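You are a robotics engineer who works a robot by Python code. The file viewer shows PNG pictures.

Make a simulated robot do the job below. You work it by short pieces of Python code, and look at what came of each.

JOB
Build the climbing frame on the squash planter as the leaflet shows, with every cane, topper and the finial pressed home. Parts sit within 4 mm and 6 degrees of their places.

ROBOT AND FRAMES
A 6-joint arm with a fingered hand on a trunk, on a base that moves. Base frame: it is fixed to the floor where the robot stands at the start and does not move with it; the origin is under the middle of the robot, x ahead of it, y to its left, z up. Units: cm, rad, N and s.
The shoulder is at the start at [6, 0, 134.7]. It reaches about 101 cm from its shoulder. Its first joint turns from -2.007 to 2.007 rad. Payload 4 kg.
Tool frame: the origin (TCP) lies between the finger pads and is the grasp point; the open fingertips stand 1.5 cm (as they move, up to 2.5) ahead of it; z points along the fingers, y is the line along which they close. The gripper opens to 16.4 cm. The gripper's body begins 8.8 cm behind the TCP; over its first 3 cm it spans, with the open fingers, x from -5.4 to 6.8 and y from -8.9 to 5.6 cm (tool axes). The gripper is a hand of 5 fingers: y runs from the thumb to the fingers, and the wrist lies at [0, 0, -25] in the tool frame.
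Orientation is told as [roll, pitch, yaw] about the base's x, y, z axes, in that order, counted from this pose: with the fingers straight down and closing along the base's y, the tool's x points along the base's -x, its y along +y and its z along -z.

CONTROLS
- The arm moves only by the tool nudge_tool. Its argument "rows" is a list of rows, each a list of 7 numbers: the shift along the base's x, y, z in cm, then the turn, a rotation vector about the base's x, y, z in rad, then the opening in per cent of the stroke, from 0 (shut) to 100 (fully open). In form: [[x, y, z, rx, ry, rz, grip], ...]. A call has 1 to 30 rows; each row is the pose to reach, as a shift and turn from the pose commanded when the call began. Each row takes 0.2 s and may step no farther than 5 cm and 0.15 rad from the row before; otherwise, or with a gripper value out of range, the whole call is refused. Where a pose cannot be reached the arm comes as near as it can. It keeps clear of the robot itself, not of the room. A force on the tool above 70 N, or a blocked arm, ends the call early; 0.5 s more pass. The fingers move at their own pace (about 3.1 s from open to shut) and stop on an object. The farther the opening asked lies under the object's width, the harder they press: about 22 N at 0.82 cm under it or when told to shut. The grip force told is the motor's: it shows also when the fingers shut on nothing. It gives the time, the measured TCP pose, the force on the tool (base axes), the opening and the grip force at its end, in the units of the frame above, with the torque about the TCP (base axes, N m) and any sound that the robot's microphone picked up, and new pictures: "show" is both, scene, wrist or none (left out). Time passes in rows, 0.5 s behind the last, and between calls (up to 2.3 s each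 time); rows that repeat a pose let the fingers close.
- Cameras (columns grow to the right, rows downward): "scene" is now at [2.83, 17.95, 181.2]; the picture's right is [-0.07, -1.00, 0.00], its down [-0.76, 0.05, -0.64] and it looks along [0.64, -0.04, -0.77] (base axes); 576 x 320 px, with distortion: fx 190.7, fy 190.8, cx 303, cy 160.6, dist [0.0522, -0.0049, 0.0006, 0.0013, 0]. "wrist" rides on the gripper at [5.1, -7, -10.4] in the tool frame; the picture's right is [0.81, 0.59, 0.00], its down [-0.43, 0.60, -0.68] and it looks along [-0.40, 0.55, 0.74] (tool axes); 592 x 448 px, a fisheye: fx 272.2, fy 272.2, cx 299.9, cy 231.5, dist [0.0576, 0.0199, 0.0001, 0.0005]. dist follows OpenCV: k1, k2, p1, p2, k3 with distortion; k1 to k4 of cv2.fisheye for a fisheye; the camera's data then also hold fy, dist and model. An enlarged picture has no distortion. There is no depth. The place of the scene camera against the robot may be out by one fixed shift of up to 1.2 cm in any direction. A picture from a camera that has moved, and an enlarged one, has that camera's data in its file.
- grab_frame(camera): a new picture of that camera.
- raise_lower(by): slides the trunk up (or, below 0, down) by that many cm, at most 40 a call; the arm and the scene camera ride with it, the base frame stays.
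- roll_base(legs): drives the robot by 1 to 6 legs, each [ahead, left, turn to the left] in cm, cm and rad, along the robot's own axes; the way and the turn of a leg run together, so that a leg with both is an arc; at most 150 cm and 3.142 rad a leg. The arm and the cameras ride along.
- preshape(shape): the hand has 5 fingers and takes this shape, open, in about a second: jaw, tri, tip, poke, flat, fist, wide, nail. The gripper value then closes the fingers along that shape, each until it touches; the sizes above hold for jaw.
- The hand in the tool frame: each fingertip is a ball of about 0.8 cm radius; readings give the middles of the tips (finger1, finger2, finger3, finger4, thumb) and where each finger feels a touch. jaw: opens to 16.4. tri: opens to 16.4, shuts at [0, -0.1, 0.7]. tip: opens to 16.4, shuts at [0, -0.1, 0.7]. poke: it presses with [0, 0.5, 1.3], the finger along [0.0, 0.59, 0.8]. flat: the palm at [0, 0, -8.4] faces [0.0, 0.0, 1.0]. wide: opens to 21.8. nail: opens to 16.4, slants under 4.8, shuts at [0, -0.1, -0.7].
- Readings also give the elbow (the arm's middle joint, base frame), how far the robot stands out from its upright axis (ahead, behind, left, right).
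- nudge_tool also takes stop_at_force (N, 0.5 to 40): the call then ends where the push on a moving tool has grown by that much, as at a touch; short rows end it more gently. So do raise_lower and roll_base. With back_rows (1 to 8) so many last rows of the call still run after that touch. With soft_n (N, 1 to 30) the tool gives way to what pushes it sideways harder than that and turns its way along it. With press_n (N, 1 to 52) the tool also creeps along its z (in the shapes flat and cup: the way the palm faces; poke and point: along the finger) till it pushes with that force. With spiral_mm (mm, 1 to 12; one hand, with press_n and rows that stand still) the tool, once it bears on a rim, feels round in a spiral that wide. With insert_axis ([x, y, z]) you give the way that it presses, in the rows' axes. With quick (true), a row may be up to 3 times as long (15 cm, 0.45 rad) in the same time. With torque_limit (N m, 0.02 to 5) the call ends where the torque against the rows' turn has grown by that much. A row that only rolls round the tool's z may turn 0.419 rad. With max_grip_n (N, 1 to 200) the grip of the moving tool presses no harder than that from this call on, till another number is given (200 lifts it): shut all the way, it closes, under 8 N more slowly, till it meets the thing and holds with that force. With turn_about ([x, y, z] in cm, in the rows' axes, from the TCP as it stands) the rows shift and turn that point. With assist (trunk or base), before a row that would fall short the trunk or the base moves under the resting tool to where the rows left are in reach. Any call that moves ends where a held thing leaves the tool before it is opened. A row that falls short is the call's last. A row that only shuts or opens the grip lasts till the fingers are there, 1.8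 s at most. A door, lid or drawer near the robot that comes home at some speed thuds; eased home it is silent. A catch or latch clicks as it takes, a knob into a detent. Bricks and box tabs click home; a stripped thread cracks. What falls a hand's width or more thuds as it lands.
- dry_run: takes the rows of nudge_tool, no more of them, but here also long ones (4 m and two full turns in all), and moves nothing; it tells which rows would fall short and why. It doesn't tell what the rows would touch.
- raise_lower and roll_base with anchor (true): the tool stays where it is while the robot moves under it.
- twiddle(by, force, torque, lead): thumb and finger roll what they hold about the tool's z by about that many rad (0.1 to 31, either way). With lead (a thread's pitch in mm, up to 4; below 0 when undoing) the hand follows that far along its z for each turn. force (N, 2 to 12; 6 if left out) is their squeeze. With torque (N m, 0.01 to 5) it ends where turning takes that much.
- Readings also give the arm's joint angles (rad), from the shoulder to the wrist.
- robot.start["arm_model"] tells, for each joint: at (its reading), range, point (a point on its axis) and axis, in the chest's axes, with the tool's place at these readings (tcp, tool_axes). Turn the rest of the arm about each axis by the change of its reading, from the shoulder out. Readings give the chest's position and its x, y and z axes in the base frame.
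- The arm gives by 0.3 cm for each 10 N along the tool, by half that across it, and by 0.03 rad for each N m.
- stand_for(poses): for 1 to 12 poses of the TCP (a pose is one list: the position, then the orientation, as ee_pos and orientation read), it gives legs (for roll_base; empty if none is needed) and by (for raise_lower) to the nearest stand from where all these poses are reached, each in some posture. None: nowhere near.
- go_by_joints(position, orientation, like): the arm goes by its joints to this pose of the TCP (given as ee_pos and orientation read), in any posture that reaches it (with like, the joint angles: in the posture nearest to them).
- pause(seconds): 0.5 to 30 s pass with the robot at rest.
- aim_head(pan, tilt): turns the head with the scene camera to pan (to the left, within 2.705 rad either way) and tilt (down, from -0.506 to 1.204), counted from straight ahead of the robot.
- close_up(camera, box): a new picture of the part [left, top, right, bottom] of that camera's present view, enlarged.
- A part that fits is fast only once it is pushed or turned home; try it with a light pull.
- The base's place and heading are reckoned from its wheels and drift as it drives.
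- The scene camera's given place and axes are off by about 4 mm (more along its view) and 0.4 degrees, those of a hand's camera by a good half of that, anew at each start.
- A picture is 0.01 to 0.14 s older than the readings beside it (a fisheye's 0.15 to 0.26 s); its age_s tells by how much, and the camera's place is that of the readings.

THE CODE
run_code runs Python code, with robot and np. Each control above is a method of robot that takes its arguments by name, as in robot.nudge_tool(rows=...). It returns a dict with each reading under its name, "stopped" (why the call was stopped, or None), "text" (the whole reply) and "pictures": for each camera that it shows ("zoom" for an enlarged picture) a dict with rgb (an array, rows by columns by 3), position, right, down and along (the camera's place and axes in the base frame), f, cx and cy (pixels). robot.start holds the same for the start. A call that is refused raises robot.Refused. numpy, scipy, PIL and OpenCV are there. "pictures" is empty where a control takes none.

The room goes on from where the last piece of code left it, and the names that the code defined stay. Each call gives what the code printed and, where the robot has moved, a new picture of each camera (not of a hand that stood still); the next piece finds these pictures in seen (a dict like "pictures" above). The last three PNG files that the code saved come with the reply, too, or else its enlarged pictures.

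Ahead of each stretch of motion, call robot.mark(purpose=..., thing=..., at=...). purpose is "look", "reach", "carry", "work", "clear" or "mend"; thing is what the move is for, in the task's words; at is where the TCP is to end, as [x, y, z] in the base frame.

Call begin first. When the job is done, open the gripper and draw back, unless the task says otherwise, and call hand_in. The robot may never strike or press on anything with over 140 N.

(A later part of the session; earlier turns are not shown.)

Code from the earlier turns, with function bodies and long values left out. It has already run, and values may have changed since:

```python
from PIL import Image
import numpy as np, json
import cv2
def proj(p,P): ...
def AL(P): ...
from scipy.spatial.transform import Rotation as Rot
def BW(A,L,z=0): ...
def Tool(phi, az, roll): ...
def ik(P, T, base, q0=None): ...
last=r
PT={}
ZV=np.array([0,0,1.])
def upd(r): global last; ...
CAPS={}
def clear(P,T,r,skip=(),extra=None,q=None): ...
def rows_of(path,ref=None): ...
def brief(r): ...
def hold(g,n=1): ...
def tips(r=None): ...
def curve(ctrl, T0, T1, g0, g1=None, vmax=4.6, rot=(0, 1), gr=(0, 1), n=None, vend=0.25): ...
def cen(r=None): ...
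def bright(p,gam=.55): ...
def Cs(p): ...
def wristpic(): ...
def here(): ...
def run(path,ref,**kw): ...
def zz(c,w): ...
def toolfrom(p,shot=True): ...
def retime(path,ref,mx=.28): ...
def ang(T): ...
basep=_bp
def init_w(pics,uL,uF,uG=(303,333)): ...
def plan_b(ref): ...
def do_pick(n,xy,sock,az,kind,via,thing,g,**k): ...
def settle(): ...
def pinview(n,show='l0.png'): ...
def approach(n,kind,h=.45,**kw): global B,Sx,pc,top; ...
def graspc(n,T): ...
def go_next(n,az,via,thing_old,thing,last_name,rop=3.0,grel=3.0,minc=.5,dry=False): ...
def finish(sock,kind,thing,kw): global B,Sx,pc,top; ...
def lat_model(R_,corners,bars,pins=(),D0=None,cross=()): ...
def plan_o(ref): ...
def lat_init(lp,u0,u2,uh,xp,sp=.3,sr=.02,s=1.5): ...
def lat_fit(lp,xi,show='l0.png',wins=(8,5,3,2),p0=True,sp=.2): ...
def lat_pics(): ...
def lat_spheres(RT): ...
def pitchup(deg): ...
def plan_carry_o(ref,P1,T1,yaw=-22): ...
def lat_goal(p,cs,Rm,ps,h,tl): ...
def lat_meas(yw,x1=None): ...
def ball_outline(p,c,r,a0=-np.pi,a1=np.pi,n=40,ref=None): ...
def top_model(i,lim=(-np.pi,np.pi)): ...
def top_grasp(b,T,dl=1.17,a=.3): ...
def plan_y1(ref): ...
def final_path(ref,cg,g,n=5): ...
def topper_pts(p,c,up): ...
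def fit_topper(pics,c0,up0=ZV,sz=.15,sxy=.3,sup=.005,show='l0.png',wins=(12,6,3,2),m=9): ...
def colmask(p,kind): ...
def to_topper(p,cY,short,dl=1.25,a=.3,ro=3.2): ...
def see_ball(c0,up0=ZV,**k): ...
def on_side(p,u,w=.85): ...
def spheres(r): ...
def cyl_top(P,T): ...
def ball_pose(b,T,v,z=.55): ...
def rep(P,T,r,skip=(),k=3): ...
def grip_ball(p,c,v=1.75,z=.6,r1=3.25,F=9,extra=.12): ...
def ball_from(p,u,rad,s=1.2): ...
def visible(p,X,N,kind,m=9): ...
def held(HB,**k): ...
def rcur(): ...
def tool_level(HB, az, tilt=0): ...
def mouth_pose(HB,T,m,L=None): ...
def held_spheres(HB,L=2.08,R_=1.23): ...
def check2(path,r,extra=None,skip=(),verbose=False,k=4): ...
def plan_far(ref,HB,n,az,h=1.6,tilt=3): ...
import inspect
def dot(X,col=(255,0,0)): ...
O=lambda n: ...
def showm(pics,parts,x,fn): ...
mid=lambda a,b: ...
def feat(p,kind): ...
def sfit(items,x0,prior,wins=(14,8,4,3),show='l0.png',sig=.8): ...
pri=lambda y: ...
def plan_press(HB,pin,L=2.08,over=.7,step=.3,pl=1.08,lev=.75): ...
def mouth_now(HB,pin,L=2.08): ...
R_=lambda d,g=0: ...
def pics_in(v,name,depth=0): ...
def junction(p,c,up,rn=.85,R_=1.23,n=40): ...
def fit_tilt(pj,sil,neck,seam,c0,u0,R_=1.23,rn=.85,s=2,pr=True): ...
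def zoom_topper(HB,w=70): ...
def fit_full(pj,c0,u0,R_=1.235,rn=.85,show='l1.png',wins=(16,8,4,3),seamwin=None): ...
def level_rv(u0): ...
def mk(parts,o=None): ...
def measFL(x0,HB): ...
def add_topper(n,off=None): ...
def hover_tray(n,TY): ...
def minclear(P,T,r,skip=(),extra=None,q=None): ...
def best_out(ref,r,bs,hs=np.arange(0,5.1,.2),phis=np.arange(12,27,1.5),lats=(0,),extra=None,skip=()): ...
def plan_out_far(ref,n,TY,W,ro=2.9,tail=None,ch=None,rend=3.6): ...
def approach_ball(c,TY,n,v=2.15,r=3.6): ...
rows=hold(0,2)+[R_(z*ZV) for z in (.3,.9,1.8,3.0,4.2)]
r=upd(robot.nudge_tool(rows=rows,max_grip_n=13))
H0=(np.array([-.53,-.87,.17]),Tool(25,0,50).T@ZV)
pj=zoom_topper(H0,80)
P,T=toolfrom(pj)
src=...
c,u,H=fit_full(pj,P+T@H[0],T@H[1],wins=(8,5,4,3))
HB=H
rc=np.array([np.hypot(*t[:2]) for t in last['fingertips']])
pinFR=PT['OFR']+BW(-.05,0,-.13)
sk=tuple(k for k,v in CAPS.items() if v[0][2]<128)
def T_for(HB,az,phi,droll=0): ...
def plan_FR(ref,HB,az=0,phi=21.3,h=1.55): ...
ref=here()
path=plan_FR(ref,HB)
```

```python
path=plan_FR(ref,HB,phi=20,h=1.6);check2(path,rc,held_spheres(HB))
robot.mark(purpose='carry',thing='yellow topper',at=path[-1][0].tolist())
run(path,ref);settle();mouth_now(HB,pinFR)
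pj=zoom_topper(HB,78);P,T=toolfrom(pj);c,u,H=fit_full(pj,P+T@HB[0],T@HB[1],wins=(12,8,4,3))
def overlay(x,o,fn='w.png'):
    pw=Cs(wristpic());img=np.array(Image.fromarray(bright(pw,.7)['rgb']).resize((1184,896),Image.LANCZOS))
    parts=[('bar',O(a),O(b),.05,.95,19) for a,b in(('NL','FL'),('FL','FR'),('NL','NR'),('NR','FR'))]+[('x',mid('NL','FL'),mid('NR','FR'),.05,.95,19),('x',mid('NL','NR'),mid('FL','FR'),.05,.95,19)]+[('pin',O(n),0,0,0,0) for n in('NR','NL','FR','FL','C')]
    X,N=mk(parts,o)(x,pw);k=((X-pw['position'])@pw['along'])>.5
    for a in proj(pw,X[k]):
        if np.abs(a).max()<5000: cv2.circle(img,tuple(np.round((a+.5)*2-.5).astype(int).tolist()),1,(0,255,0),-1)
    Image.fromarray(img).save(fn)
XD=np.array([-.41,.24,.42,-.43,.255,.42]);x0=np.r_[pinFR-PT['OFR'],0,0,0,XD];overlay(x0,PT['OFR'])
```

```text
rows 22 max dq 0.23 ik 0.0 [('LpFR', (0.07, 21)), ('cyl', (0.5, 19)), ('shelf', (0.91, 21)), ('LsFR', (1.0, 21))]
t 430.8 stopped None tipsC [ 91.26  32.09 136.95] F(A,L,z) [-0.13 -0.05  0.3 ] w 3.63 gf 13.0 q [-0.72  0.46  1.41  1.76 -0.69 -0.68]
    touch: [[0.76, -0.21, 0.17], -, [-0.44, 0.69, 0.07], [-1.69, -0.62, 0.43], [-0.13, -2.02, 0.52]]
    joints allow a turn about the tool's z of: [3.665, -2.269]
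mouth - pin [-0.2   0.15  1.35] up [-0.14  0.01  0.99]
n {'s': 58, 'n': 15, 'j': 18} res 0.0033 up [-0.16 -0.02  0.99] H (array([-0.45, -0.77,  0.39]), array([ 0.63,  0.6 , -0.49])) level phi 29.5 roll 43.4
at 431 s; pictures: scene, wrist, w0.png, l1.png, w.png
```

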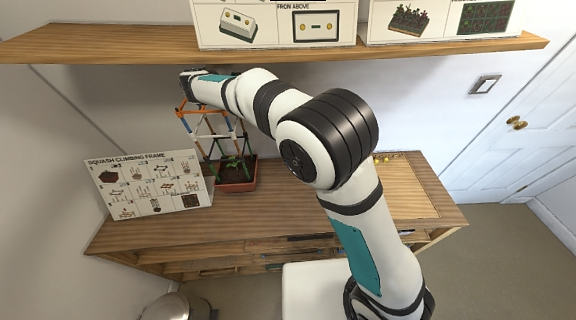

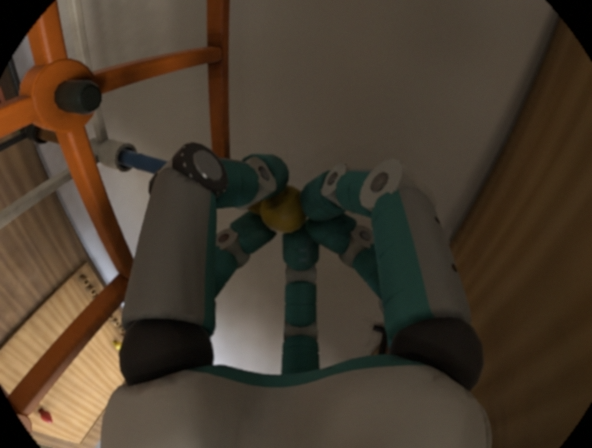

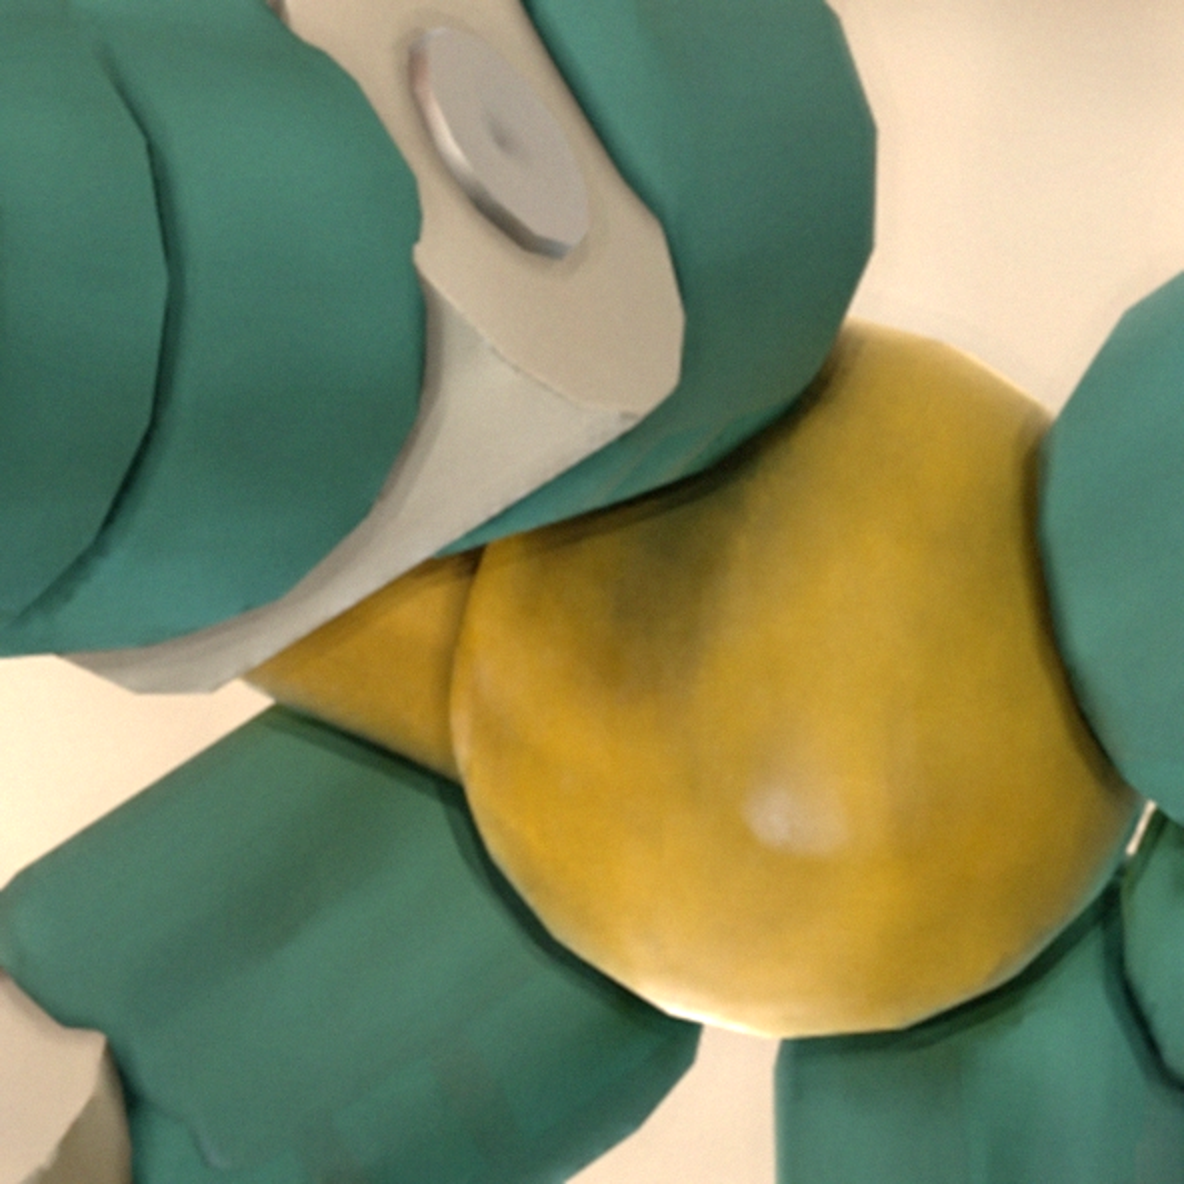

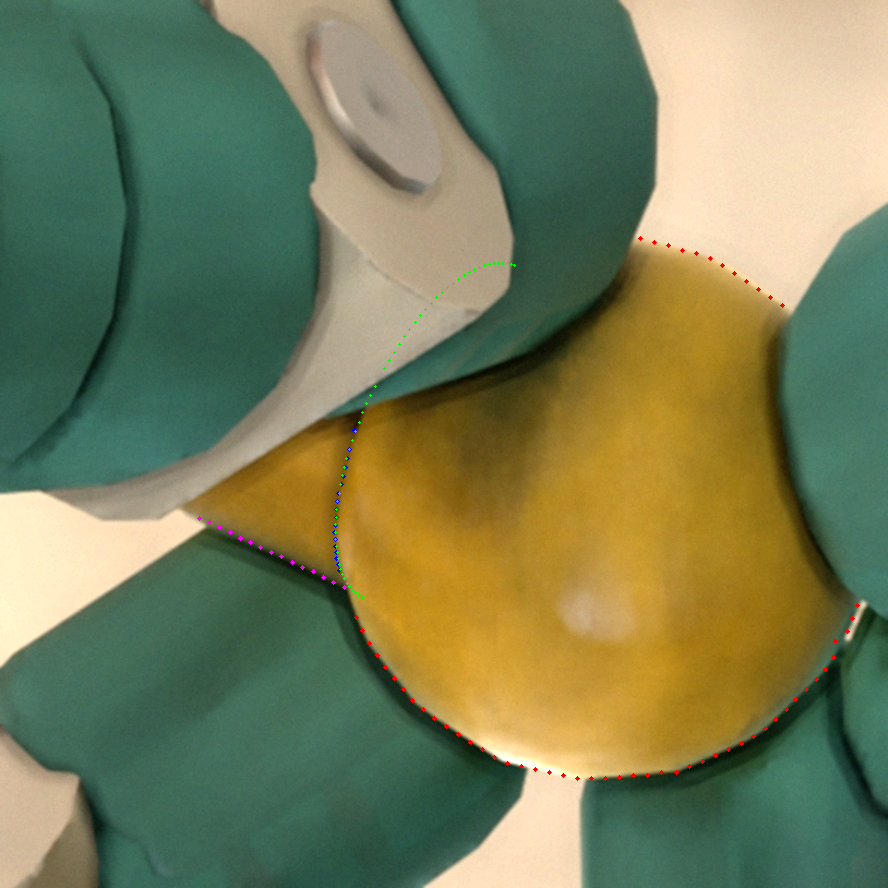

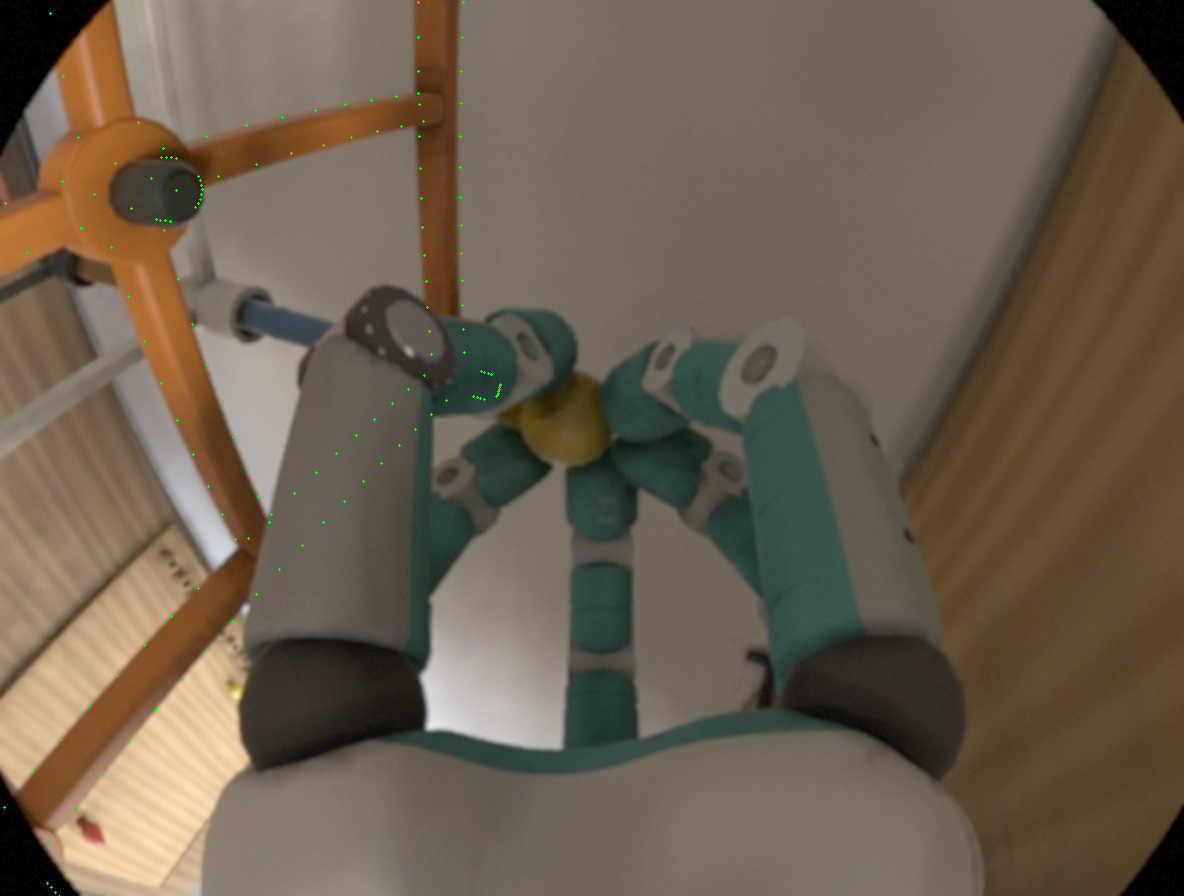

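```python
def measFR(x0,HB,wins=(20,12,6,3)):
    zA=zz((170,80),155);zB=zz((90,200),130);zC=zz((75,340),140)
    its=[(zA,mk([('bar',O('FL'),O('FR'),.38,.45,4),('bR',O('FL'),O('FR'),.47,.55,3),('bar',O('FL'),O('FR'),.56,.82,12),('x',O('C'),mid('FL','FR'),.25,.85,12)],O('FR')),'o'),
         (zB,mk([('x',O('C'),mid('NR','FR'),.22,.8,14)],O('FR')),'o'),(zC,mk([('bar',O('NR'),O('FR'),.12,.42,14)],O('FR')),'o')]
    xx,e,sd=sfit(its,x0,lambda y:np.r_[(y[:3]-x0[:3])/.5,y[3:6]/.02,(y[6:]-XD)/.03],wins=wins)
    pj=zoom_topper(HB,78);P,T=toolfrom(pj);c,u,H=fit_full(pj,P+T@HB[0],T@HB[1],wins=(10,6,4,3))
    print(AL(xx[:3]),AL(xx[3:6])*100,xx[6:],round(e,2),sd[:3],'mouth - pin',AL(c-2.08*u-PT['OFR']-xx[:3]));return xx,pj,H
HB=H;x1,pj,H=measFR(x0,HB)
```

```text
n {'s': 58, 'n': 15, 'j': 19} res 0.0032 up [-0.16 -0.02  0.99] H (array([-0.45, -0.77,  0.39]), array([ 0.63,  0.6 , -0.49])) level phi 29.6 roll 43.3
[-0.01 -0.06 -0.23] [-0.06 -0.19  0.52] [-0.41  0.29  0.4  -0.43  0.24  0.43] 0.28 [0.02 0.01 0.03] mouth - pin [-0.13  0.25  1.5 ]
at 431 s; pictures: l0.png, w0.png, l1.png
```

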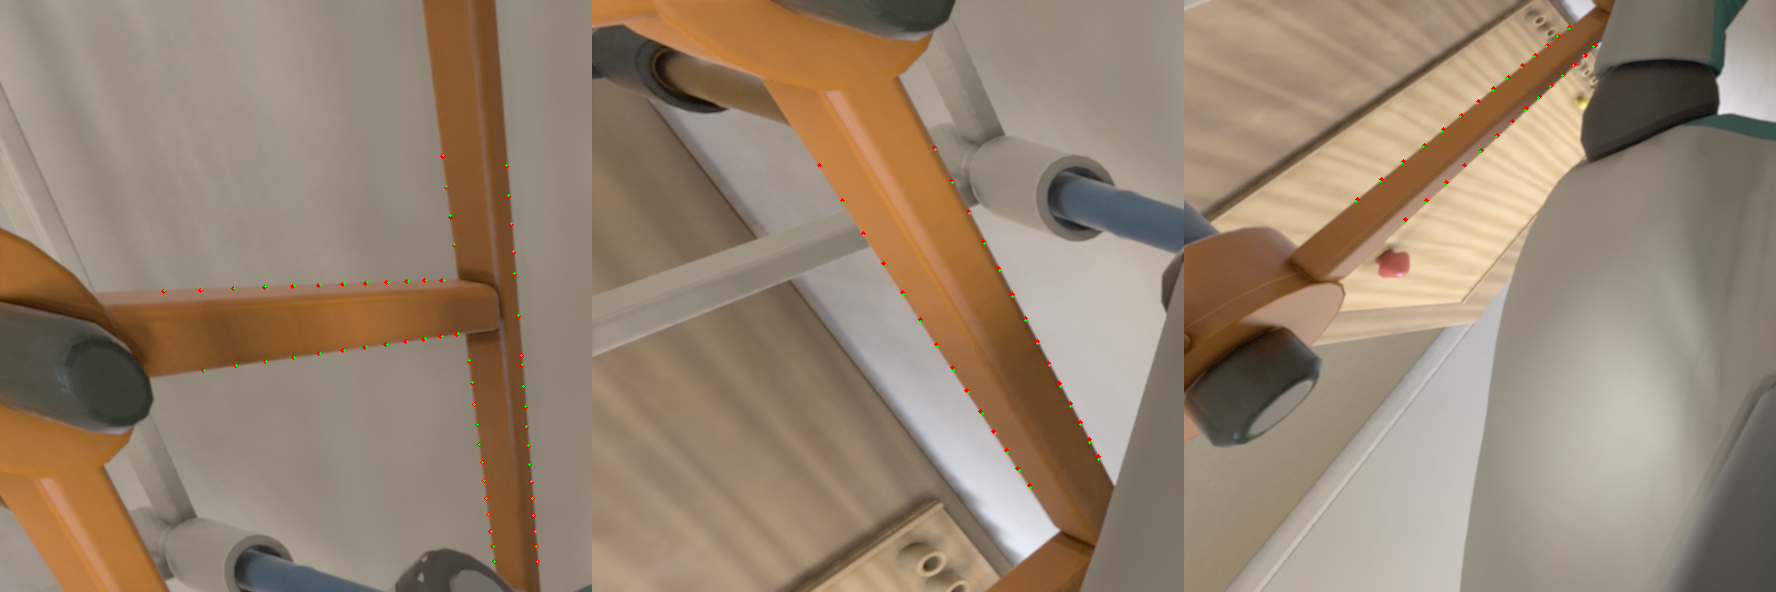

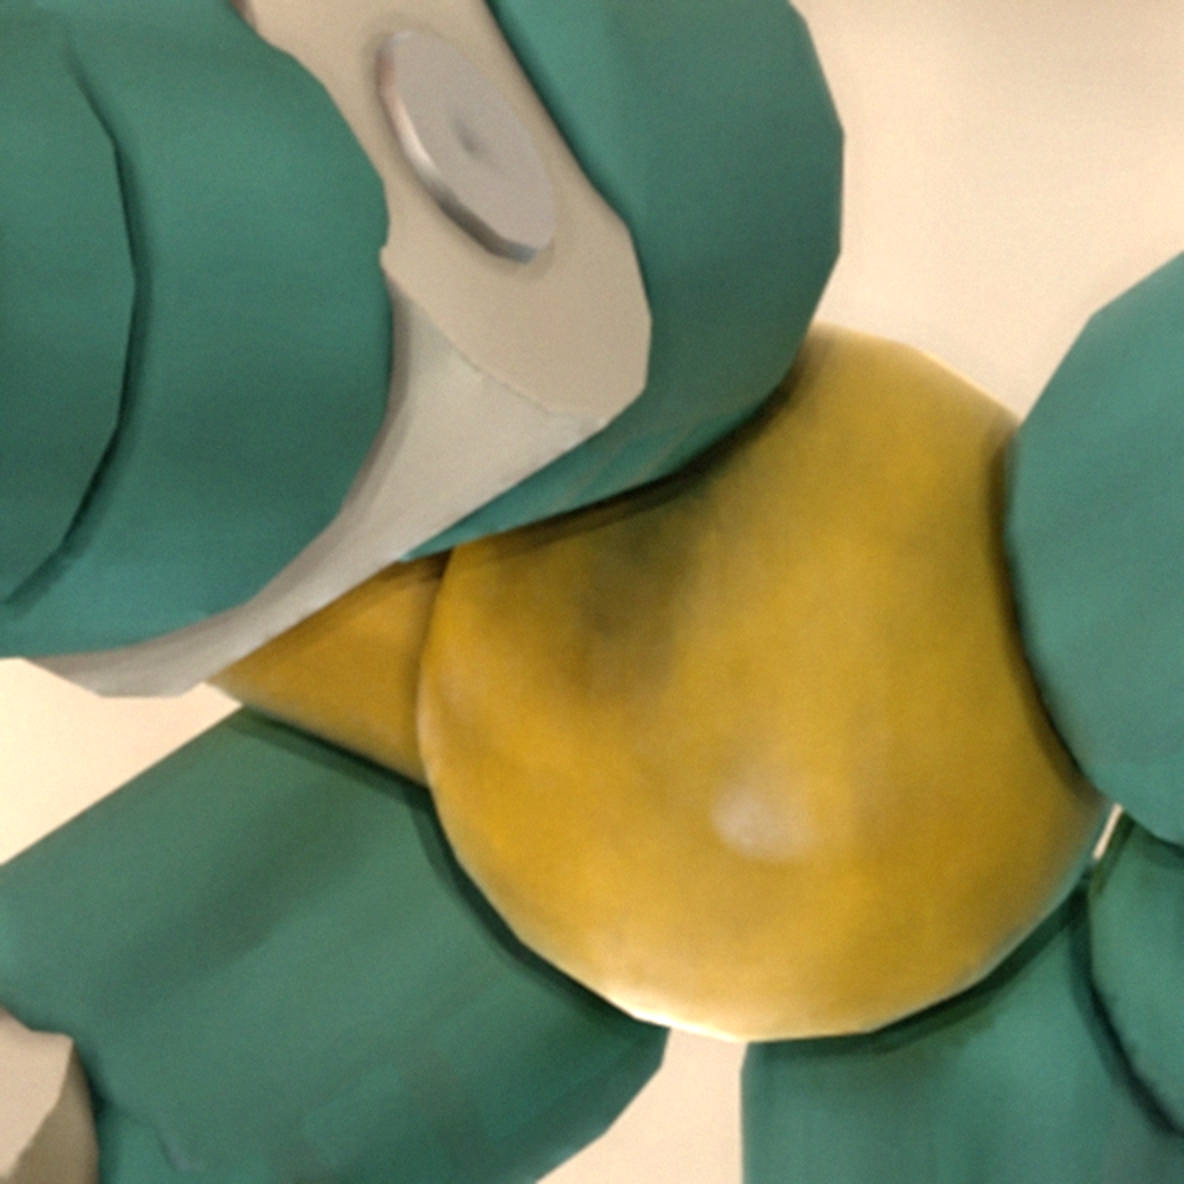

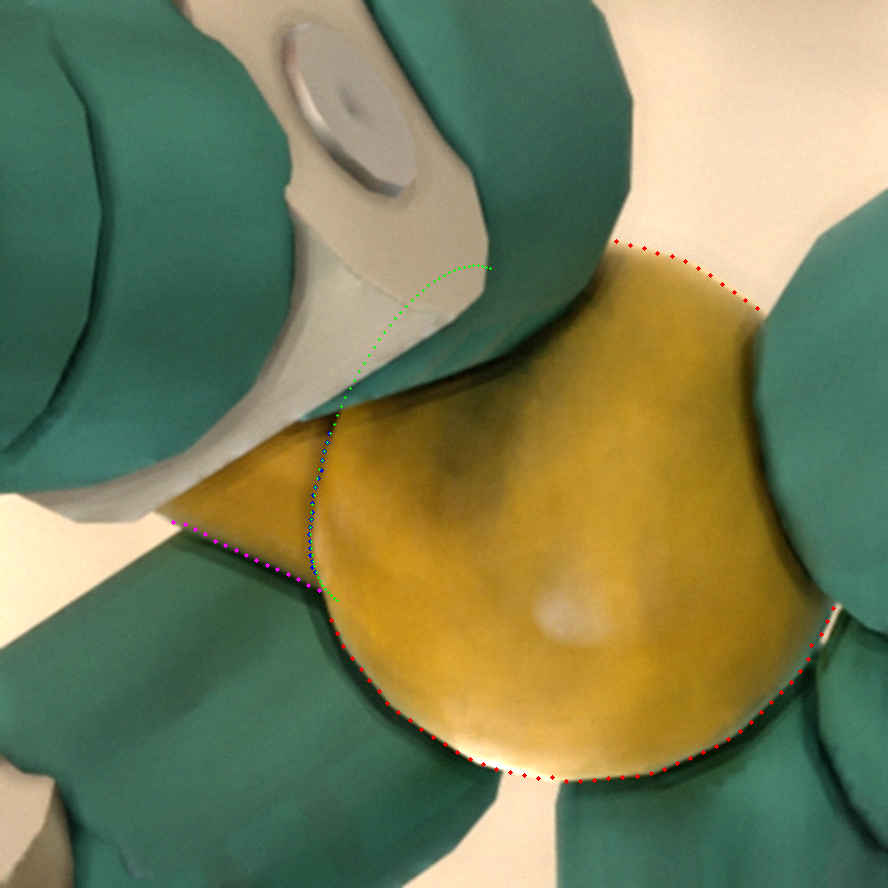

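```python
HB=H;pin=PT['OFR']+x1[:3]
ref=toolfrom(pj);P,T=ref;rv=level_rv(T@HB[1]);path=[]
for f_,h in((.2,1.4),(.4,1.3)):
    T1=Rot.from_rotvec(rv*f_).as_matrix()@T;path.append((mouth_pose(HB,T1,pin+h*ZV),T1,0))
print(np.round(rows_of(path,ref),3),ang(T1));check2(path,rc,None,verbose=True)
robot.mark(purpose='work',thing='yellow topper',at=(path[-1][0]-1.3*ZV).tolist())
run(path,ref,stop_at_force=3);settle();mouth_now(HB,pin);print([l for l in last['text'].split('\n') if 'force' in l or 'torque' in l])
x2,pj,H=measFR(x1,HB)
```

```text
[[ 0.3  -0.12 -0.09 -0.02  0.03  0.    0.  ]
 [ 0.39 -0.07 -0.18 -0.04  0.05 -0.    0.  ]] (np.float64(24.1), np.float64(-0.4))
0 [ 91.49  31.85 136.75] [-0.71  0.48  1.39  1.83 -0.68 -0.75] [(0.4, 'shelf'), (0.5, 'cyl'), (0.7, 'LpFR')]
1 [ 91.58  31.87 136.64] [-0.71  0.48  1.36  1.91 -0.69 -0.82] [(-0.1, 'shelf'), (0.3, 'cyl'), (0.6, 'LpFR')]
rows 2 max dq 0.08 ik 0.0 [('shelf', (-0.15, 1)), ('cyl', (0.25, 1)), ('LpFR', (0.59, 1)), ('LsFR', (1.25, 1))]
t 432.2 stopped None tipsC [ 91.6   31.67 136.68] F(A,L,z) [-0.06  0.58 -0.1 ] w 3.63 gf 12.8 q [-0.71  0.48  1.36  1.9  -0.69 -0.82]
    touch: [[0.62, -0.12, 0.19], -, [-0.26, 0.75, -0.03], [-1.71, -0.58, 0.35], [-0.13, -1.96, 0.48]]
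    joints allow a turn about the tool's z of: [3.84, -2.094]
    the wrist leant on something, up to 8 N
mouth - pin [ 0.01 -0.19  1.34] up [-0.1  -0.01  1.  ]
['contact_force: [0.3, 0.7, 0.1]', 'mean force: [-0.06, -0.04, -0.29]', 'ft_torque: [0.05, -0.04, 0.04]', 'gripper_force: 9.1']
n {'s': 58, 'n': 15, 'j': 19} res 0.0031 up [-0.09 -0.01  1.  ] H (array([-0.45, -0.77,  0.38]), array([ 0.63,  0.6 , -0.49])) level phi 29.4 roll 43.4
[-0.03 -0.03 -0.28] [-0.2  -0.09  0.4 ] [-0.44  0.23  0.55 -0.4   0.23  0.43] 0.27 [0.02 0.01 0.03] mouth - pin [-0.06  0.01  1.34]
at 433 s; pictures: scene, wrist, l0.png, w0.png, l1.png
```

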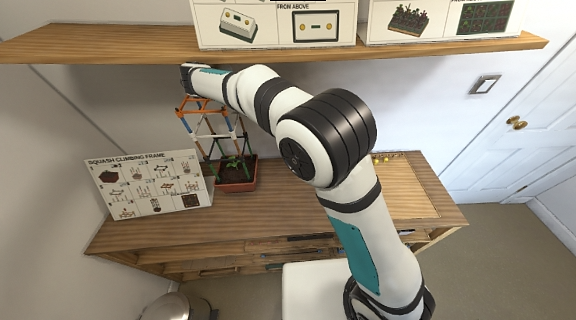

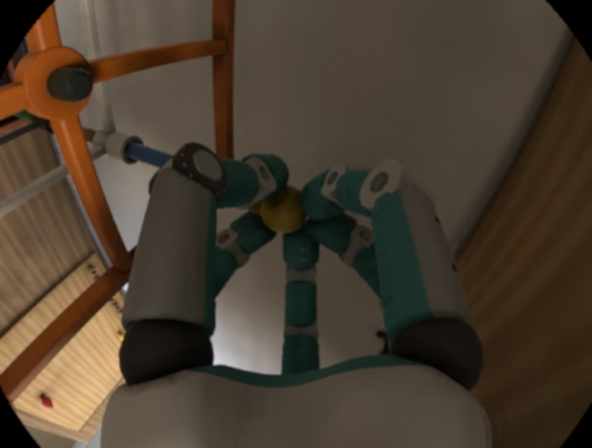

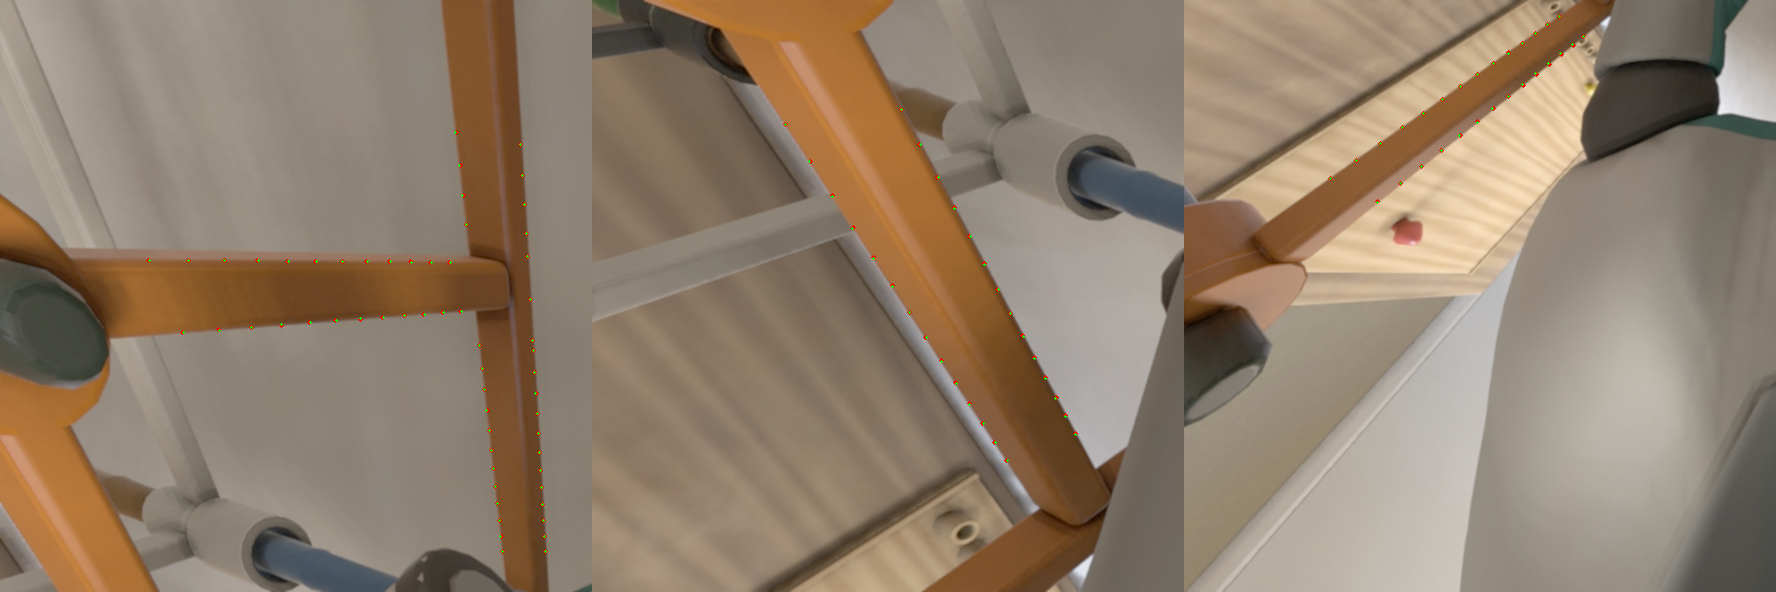

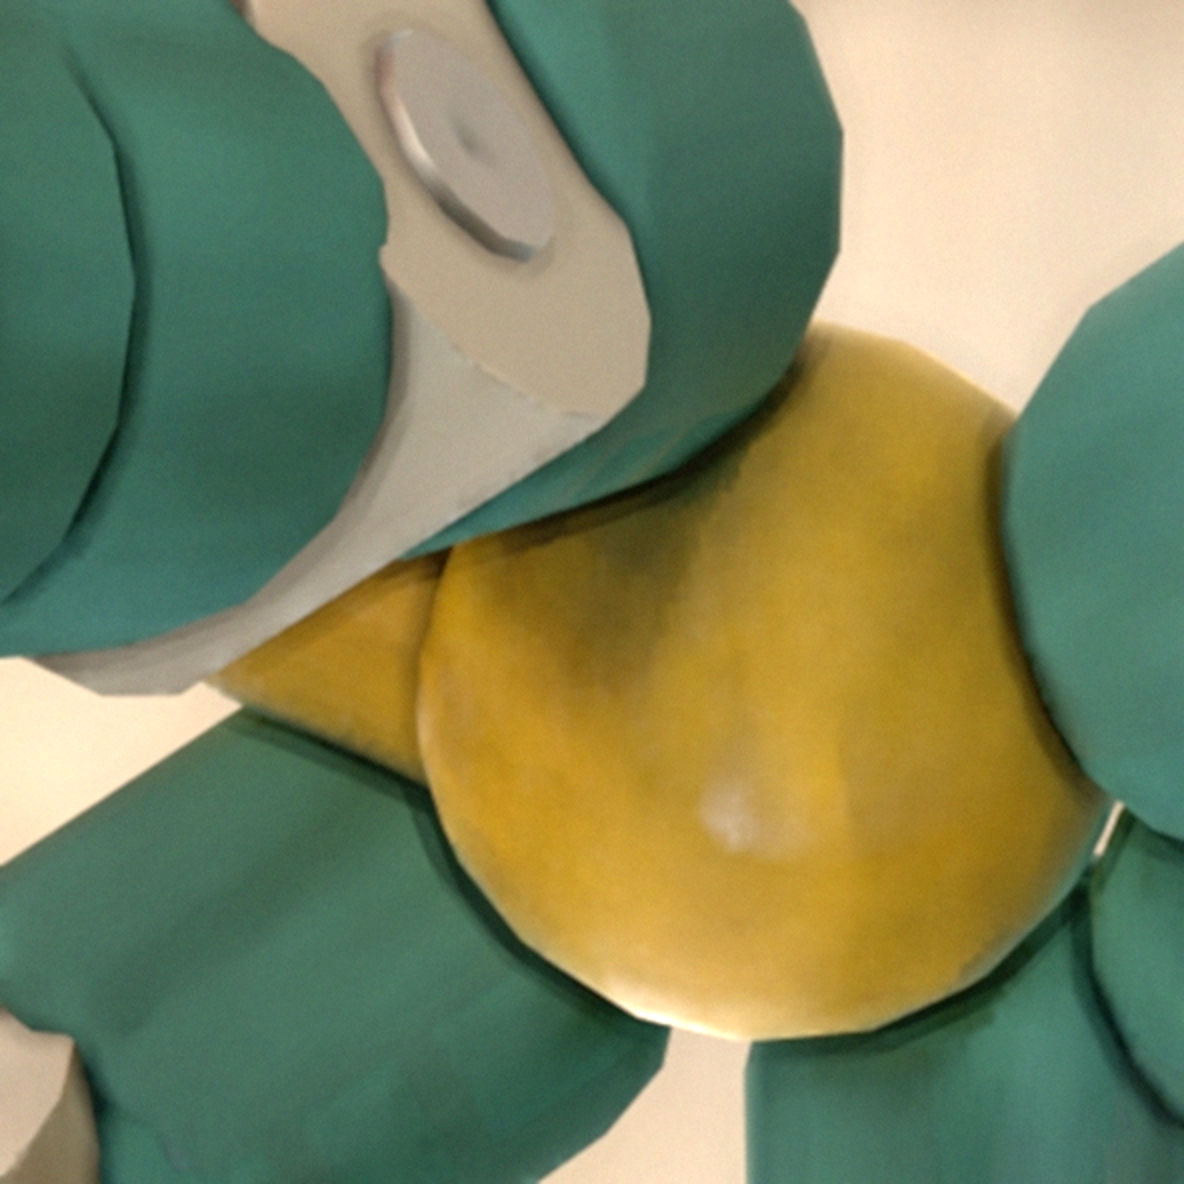

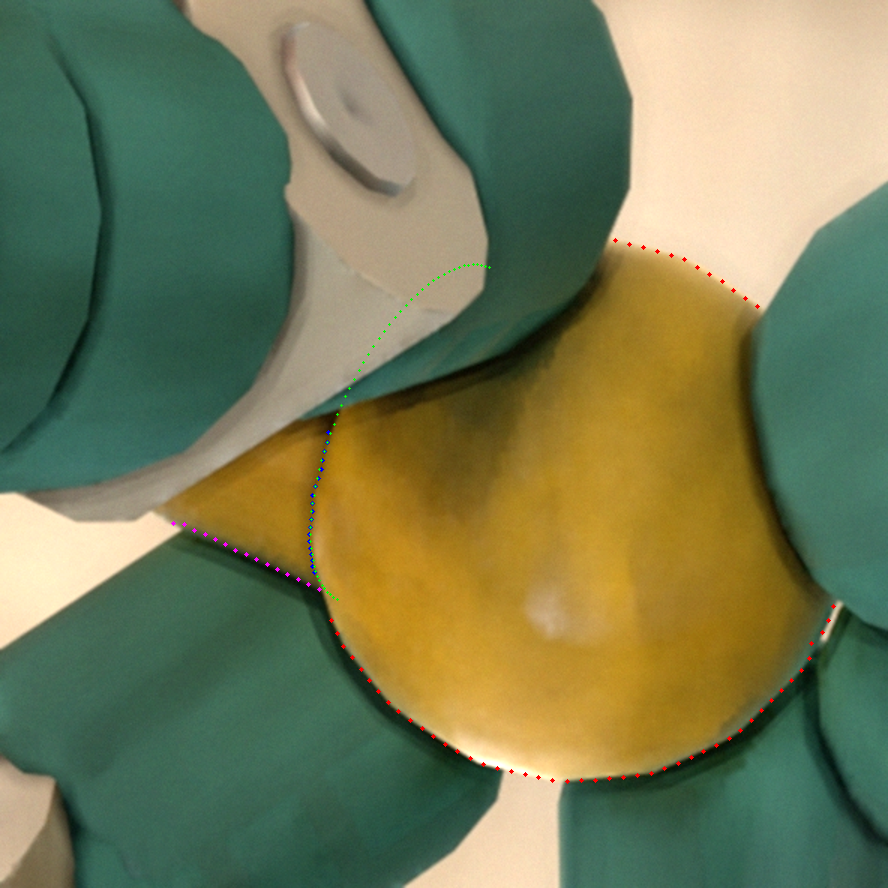

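```python
XD=np.array([-.41,.27,.41,-.43,.25,.425])
def measFR(x0,HB,wins=(20,12,6,3)):
    zA=zz((170,80),155);zB=zz((90,200),130);zC=zz((75,340),140)
    its=[(zA,mk([('bar',O('FL'),O('FR'),.38,.45,4),('bR',O('FL'),O('FR'),.47,.55,3),('bar',O('FL'),O('FR'),.56,.82,12),('xd',O('C'),mid('FL','FR'),.25,.85,12),('xu',O('C'),mid('FL','FR'),.7,.85,3)],O('FR')),'o'),
         (zB,mk([('x',O('C'),mid('NR','FR'),.22,.8,14)],O('FR')),'o'),(zC,mk([('bar',O('NR'),O('FR'),.12,.42,14)],O('FR')),'o')]
    xx,e,sd=sfit(its,x0,lambda y:np.r_[(y[:3]-x0[:3])/.5,y[3:6]/.02,(y[6:]-XD)/.01],wins=wins)
    pj=zoom_topper(HB,78);P,T=toolfrom(pj);c,u,H=fit_full(pj,P+T@HB[0],T@HB[1],wins=(10,6,4,3))
    print(AL(xx[:3]),AL(xx[3:6])*100,xx[6:],round(e,2),sd[:3],'mouth - pin',AL(c-2.08*u-PT['OFR']-xx[:3]));return xx,pj,H
x2,pj,H=measFR(np.r_[x1[:6],XD],H,wins=(10,6,4,3));Image.open('l0.png').save('l0.png')
```

```text
n {'s': 58, 'n': 15, 'j': 17} res 0.0033 up [-0.09 -0.01  1.  ] H (array([-0.45, -0.77,  0.39]), array([ 0.63,  0.6 , -0.49])) level phi 29.4 roll 43.3
[-0.05  0.04 -0.25] [0.39 0.08 0.8 ] [-0.41  0.28  0.41 -0.43  0.24  0.42] 0.2 [0.01 0.01 0.02] mouth - pin [-0.04 -0.06  1.31]
at 433 s; pictures: w0.png, l1.png, l0.png
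```

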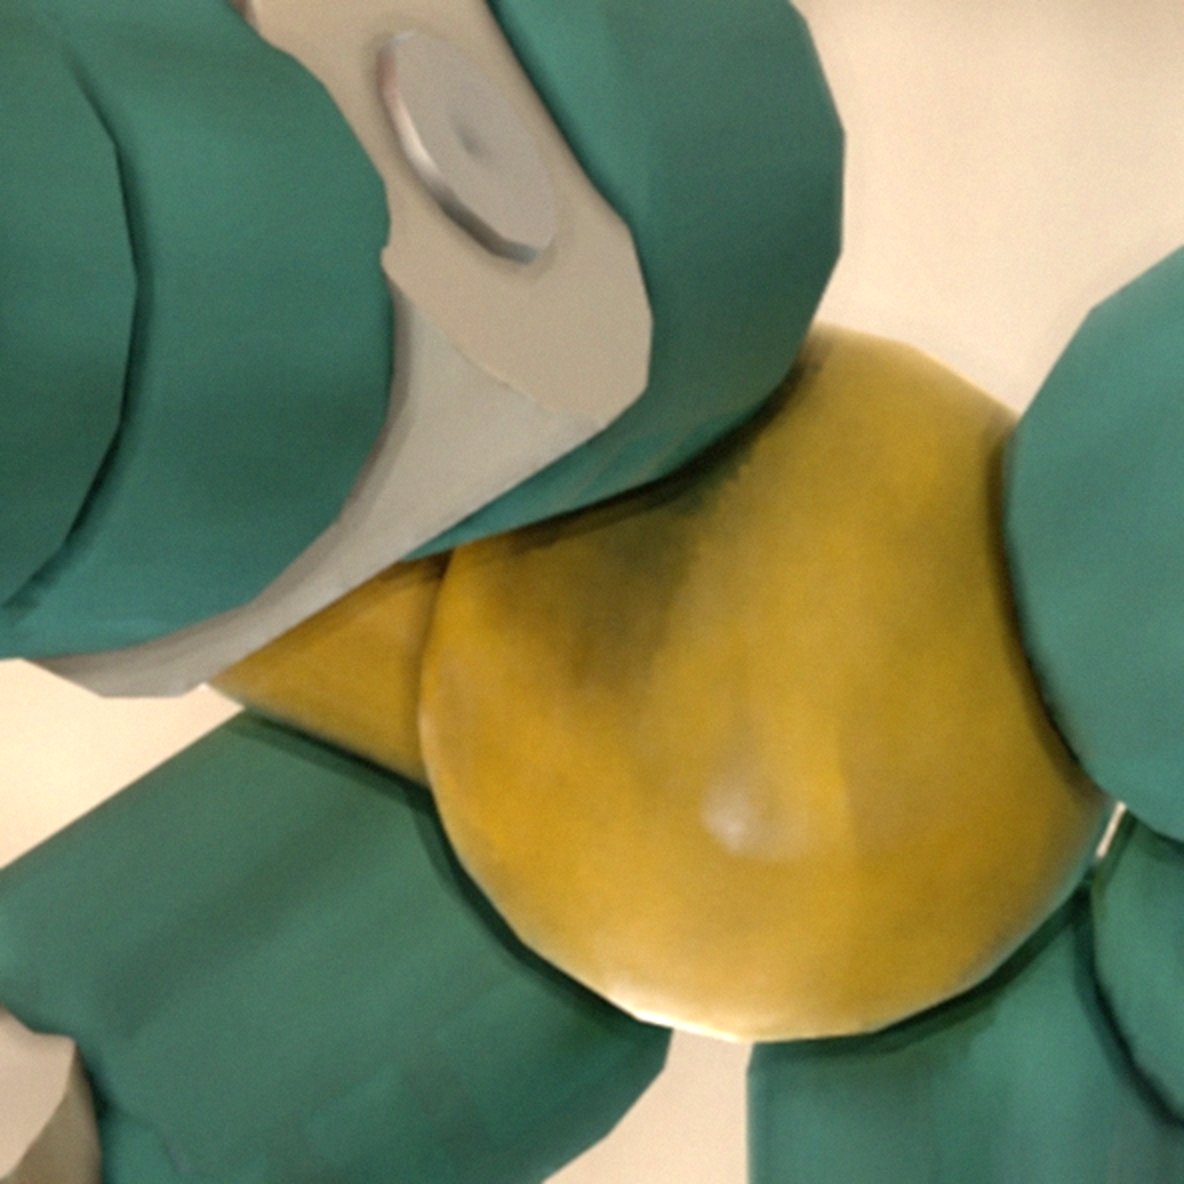

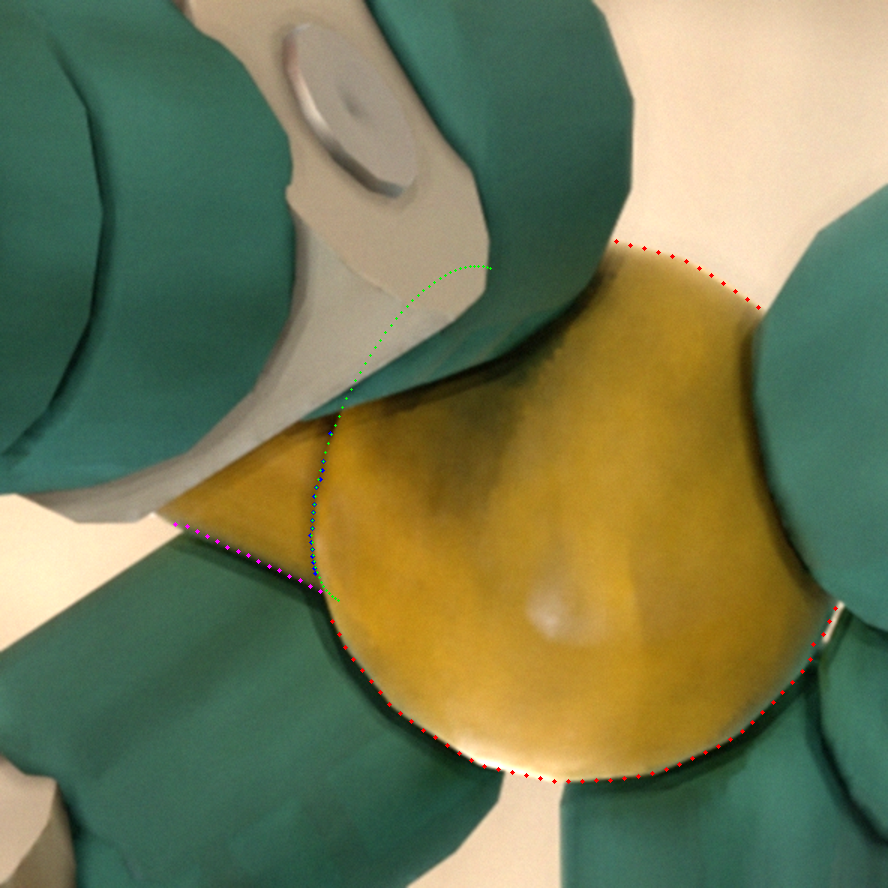

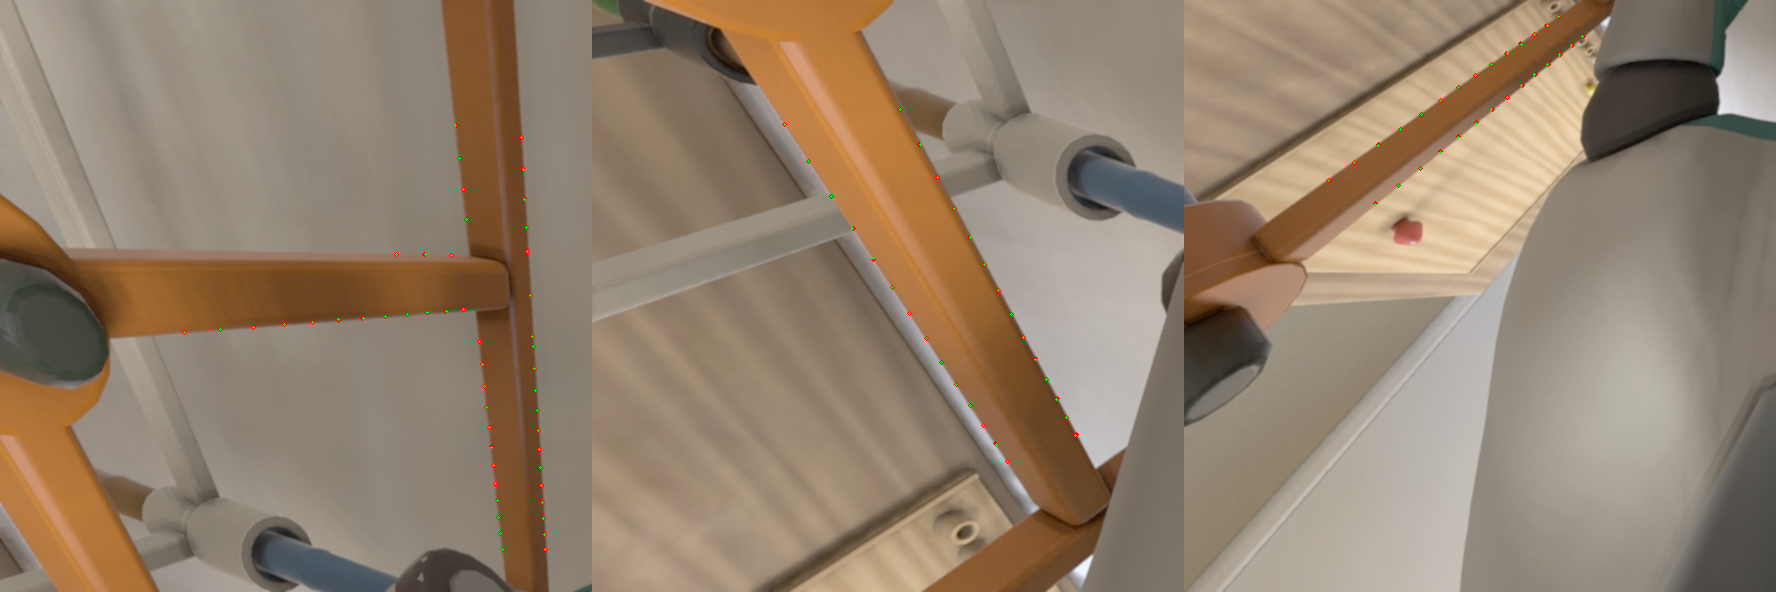

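```python
HB=H;pin=PT['OFR']+x2[:3];z0=cen()[2]
d=BW(.03,.02,0)
rows=[R_(d-z*ZV) for z in np.arange(.1,2.5,.2)]
r=upd(robot.nudge_tool(rows=rows,stop_at_force=11));brief(r);mouth_now(HB,pin);tips();print('went down',z0-cen()[2])
```

```text
t 435.0 stopped stopped in row 9: the force on the tool changed by as much as was asked; the commanded pose now lies on the row's line, as far along as the tool got tipsC [ 91.54  31.76 136.41] F(A,L,z) [ 0.82 -0.61  2.2 ] w 3.66 gf 13.2 q [-0.71  0.48  1.38  1.87 -0.68 -0.78]
    touch: [[0.86, -0.17, 0.14], -, [-0.44, 0.72, 0.01], [-1.44, -0.51, 0.34], [-0.11, -1.88, 0.5]]
    joints allow a turn about the tool's z of: [3.84, -2.094]
    the wrist leant on something, up to 9 N
    stopped in row 9: the force on the tool changed by as much as was asked; the commanded pose now lies on the row's line, as far along as the tool got
mouth - pin [ 0.02 -0.18  1.08] up [-0.1  -0.02  0.99]
r [1.34 1.3  1.28 1.99 2.41] rel(A,L,z) [array([-0.29,  1.05,  1.03]), array([-0.09, -0.25,  1.43]), array([-0.52, -1.26,  0.42]), array([-1.  , -0.98, -1.45]), array([-0.83,  1.8 , -1.39])]
went down 0.26447630358578067
at 435 s; pictures: scene, wrist
```

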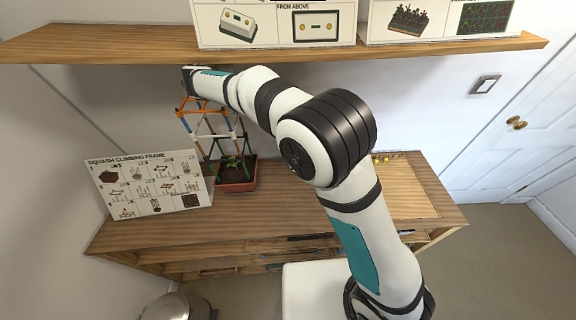

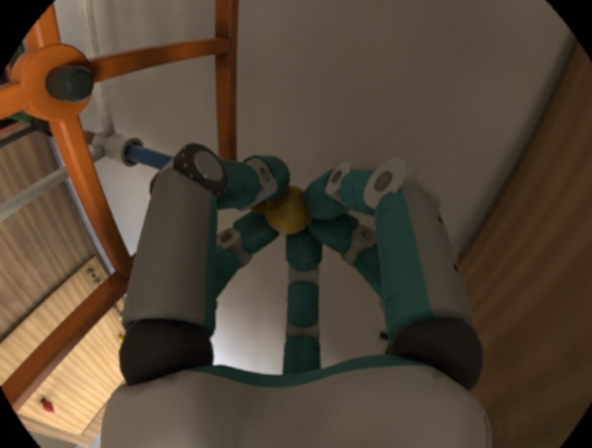

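```python
r=upd(robot.pause(seconds=.5));print([l for l in r['text'].split('\n') if 'force' in l or 'torque' in l or 'leant' in l])
x3,pj,H=measFR(x2,(HB[0]+np.array([.12,.08,-.05]),HB[1]),wins=(16,10,6,3))
```

```text
['contact_force: [0.3, 0.0, 3.4]', 'mean force: [-0.1, -0.51, 3.09]', 'ft_torque: [-0.02, 0.04, 0.0]', 'gripper_force: 13.0']
n {'s': 58, 'n': 15, 'j': 18} res 0.0033 up [-0.09 -0.04  1.  ] H (array([-0.29, -0.65,  0.37]), array([ 0.62,  0.62, -0.49])) level phi 29.1 roll 45.2
[-0.05 -0.08 -0.21] [0.06 0.71 0.67] [-0.41  0.28  0.41 -0.43  0.24  0.42] 0.22 [0.01 0.01 0.02] mouth - pin [ 0.15 -0.11  1.2 ]
at 436 s; pictures: scene, wrist, l0.png, w0.png, l1.png
```

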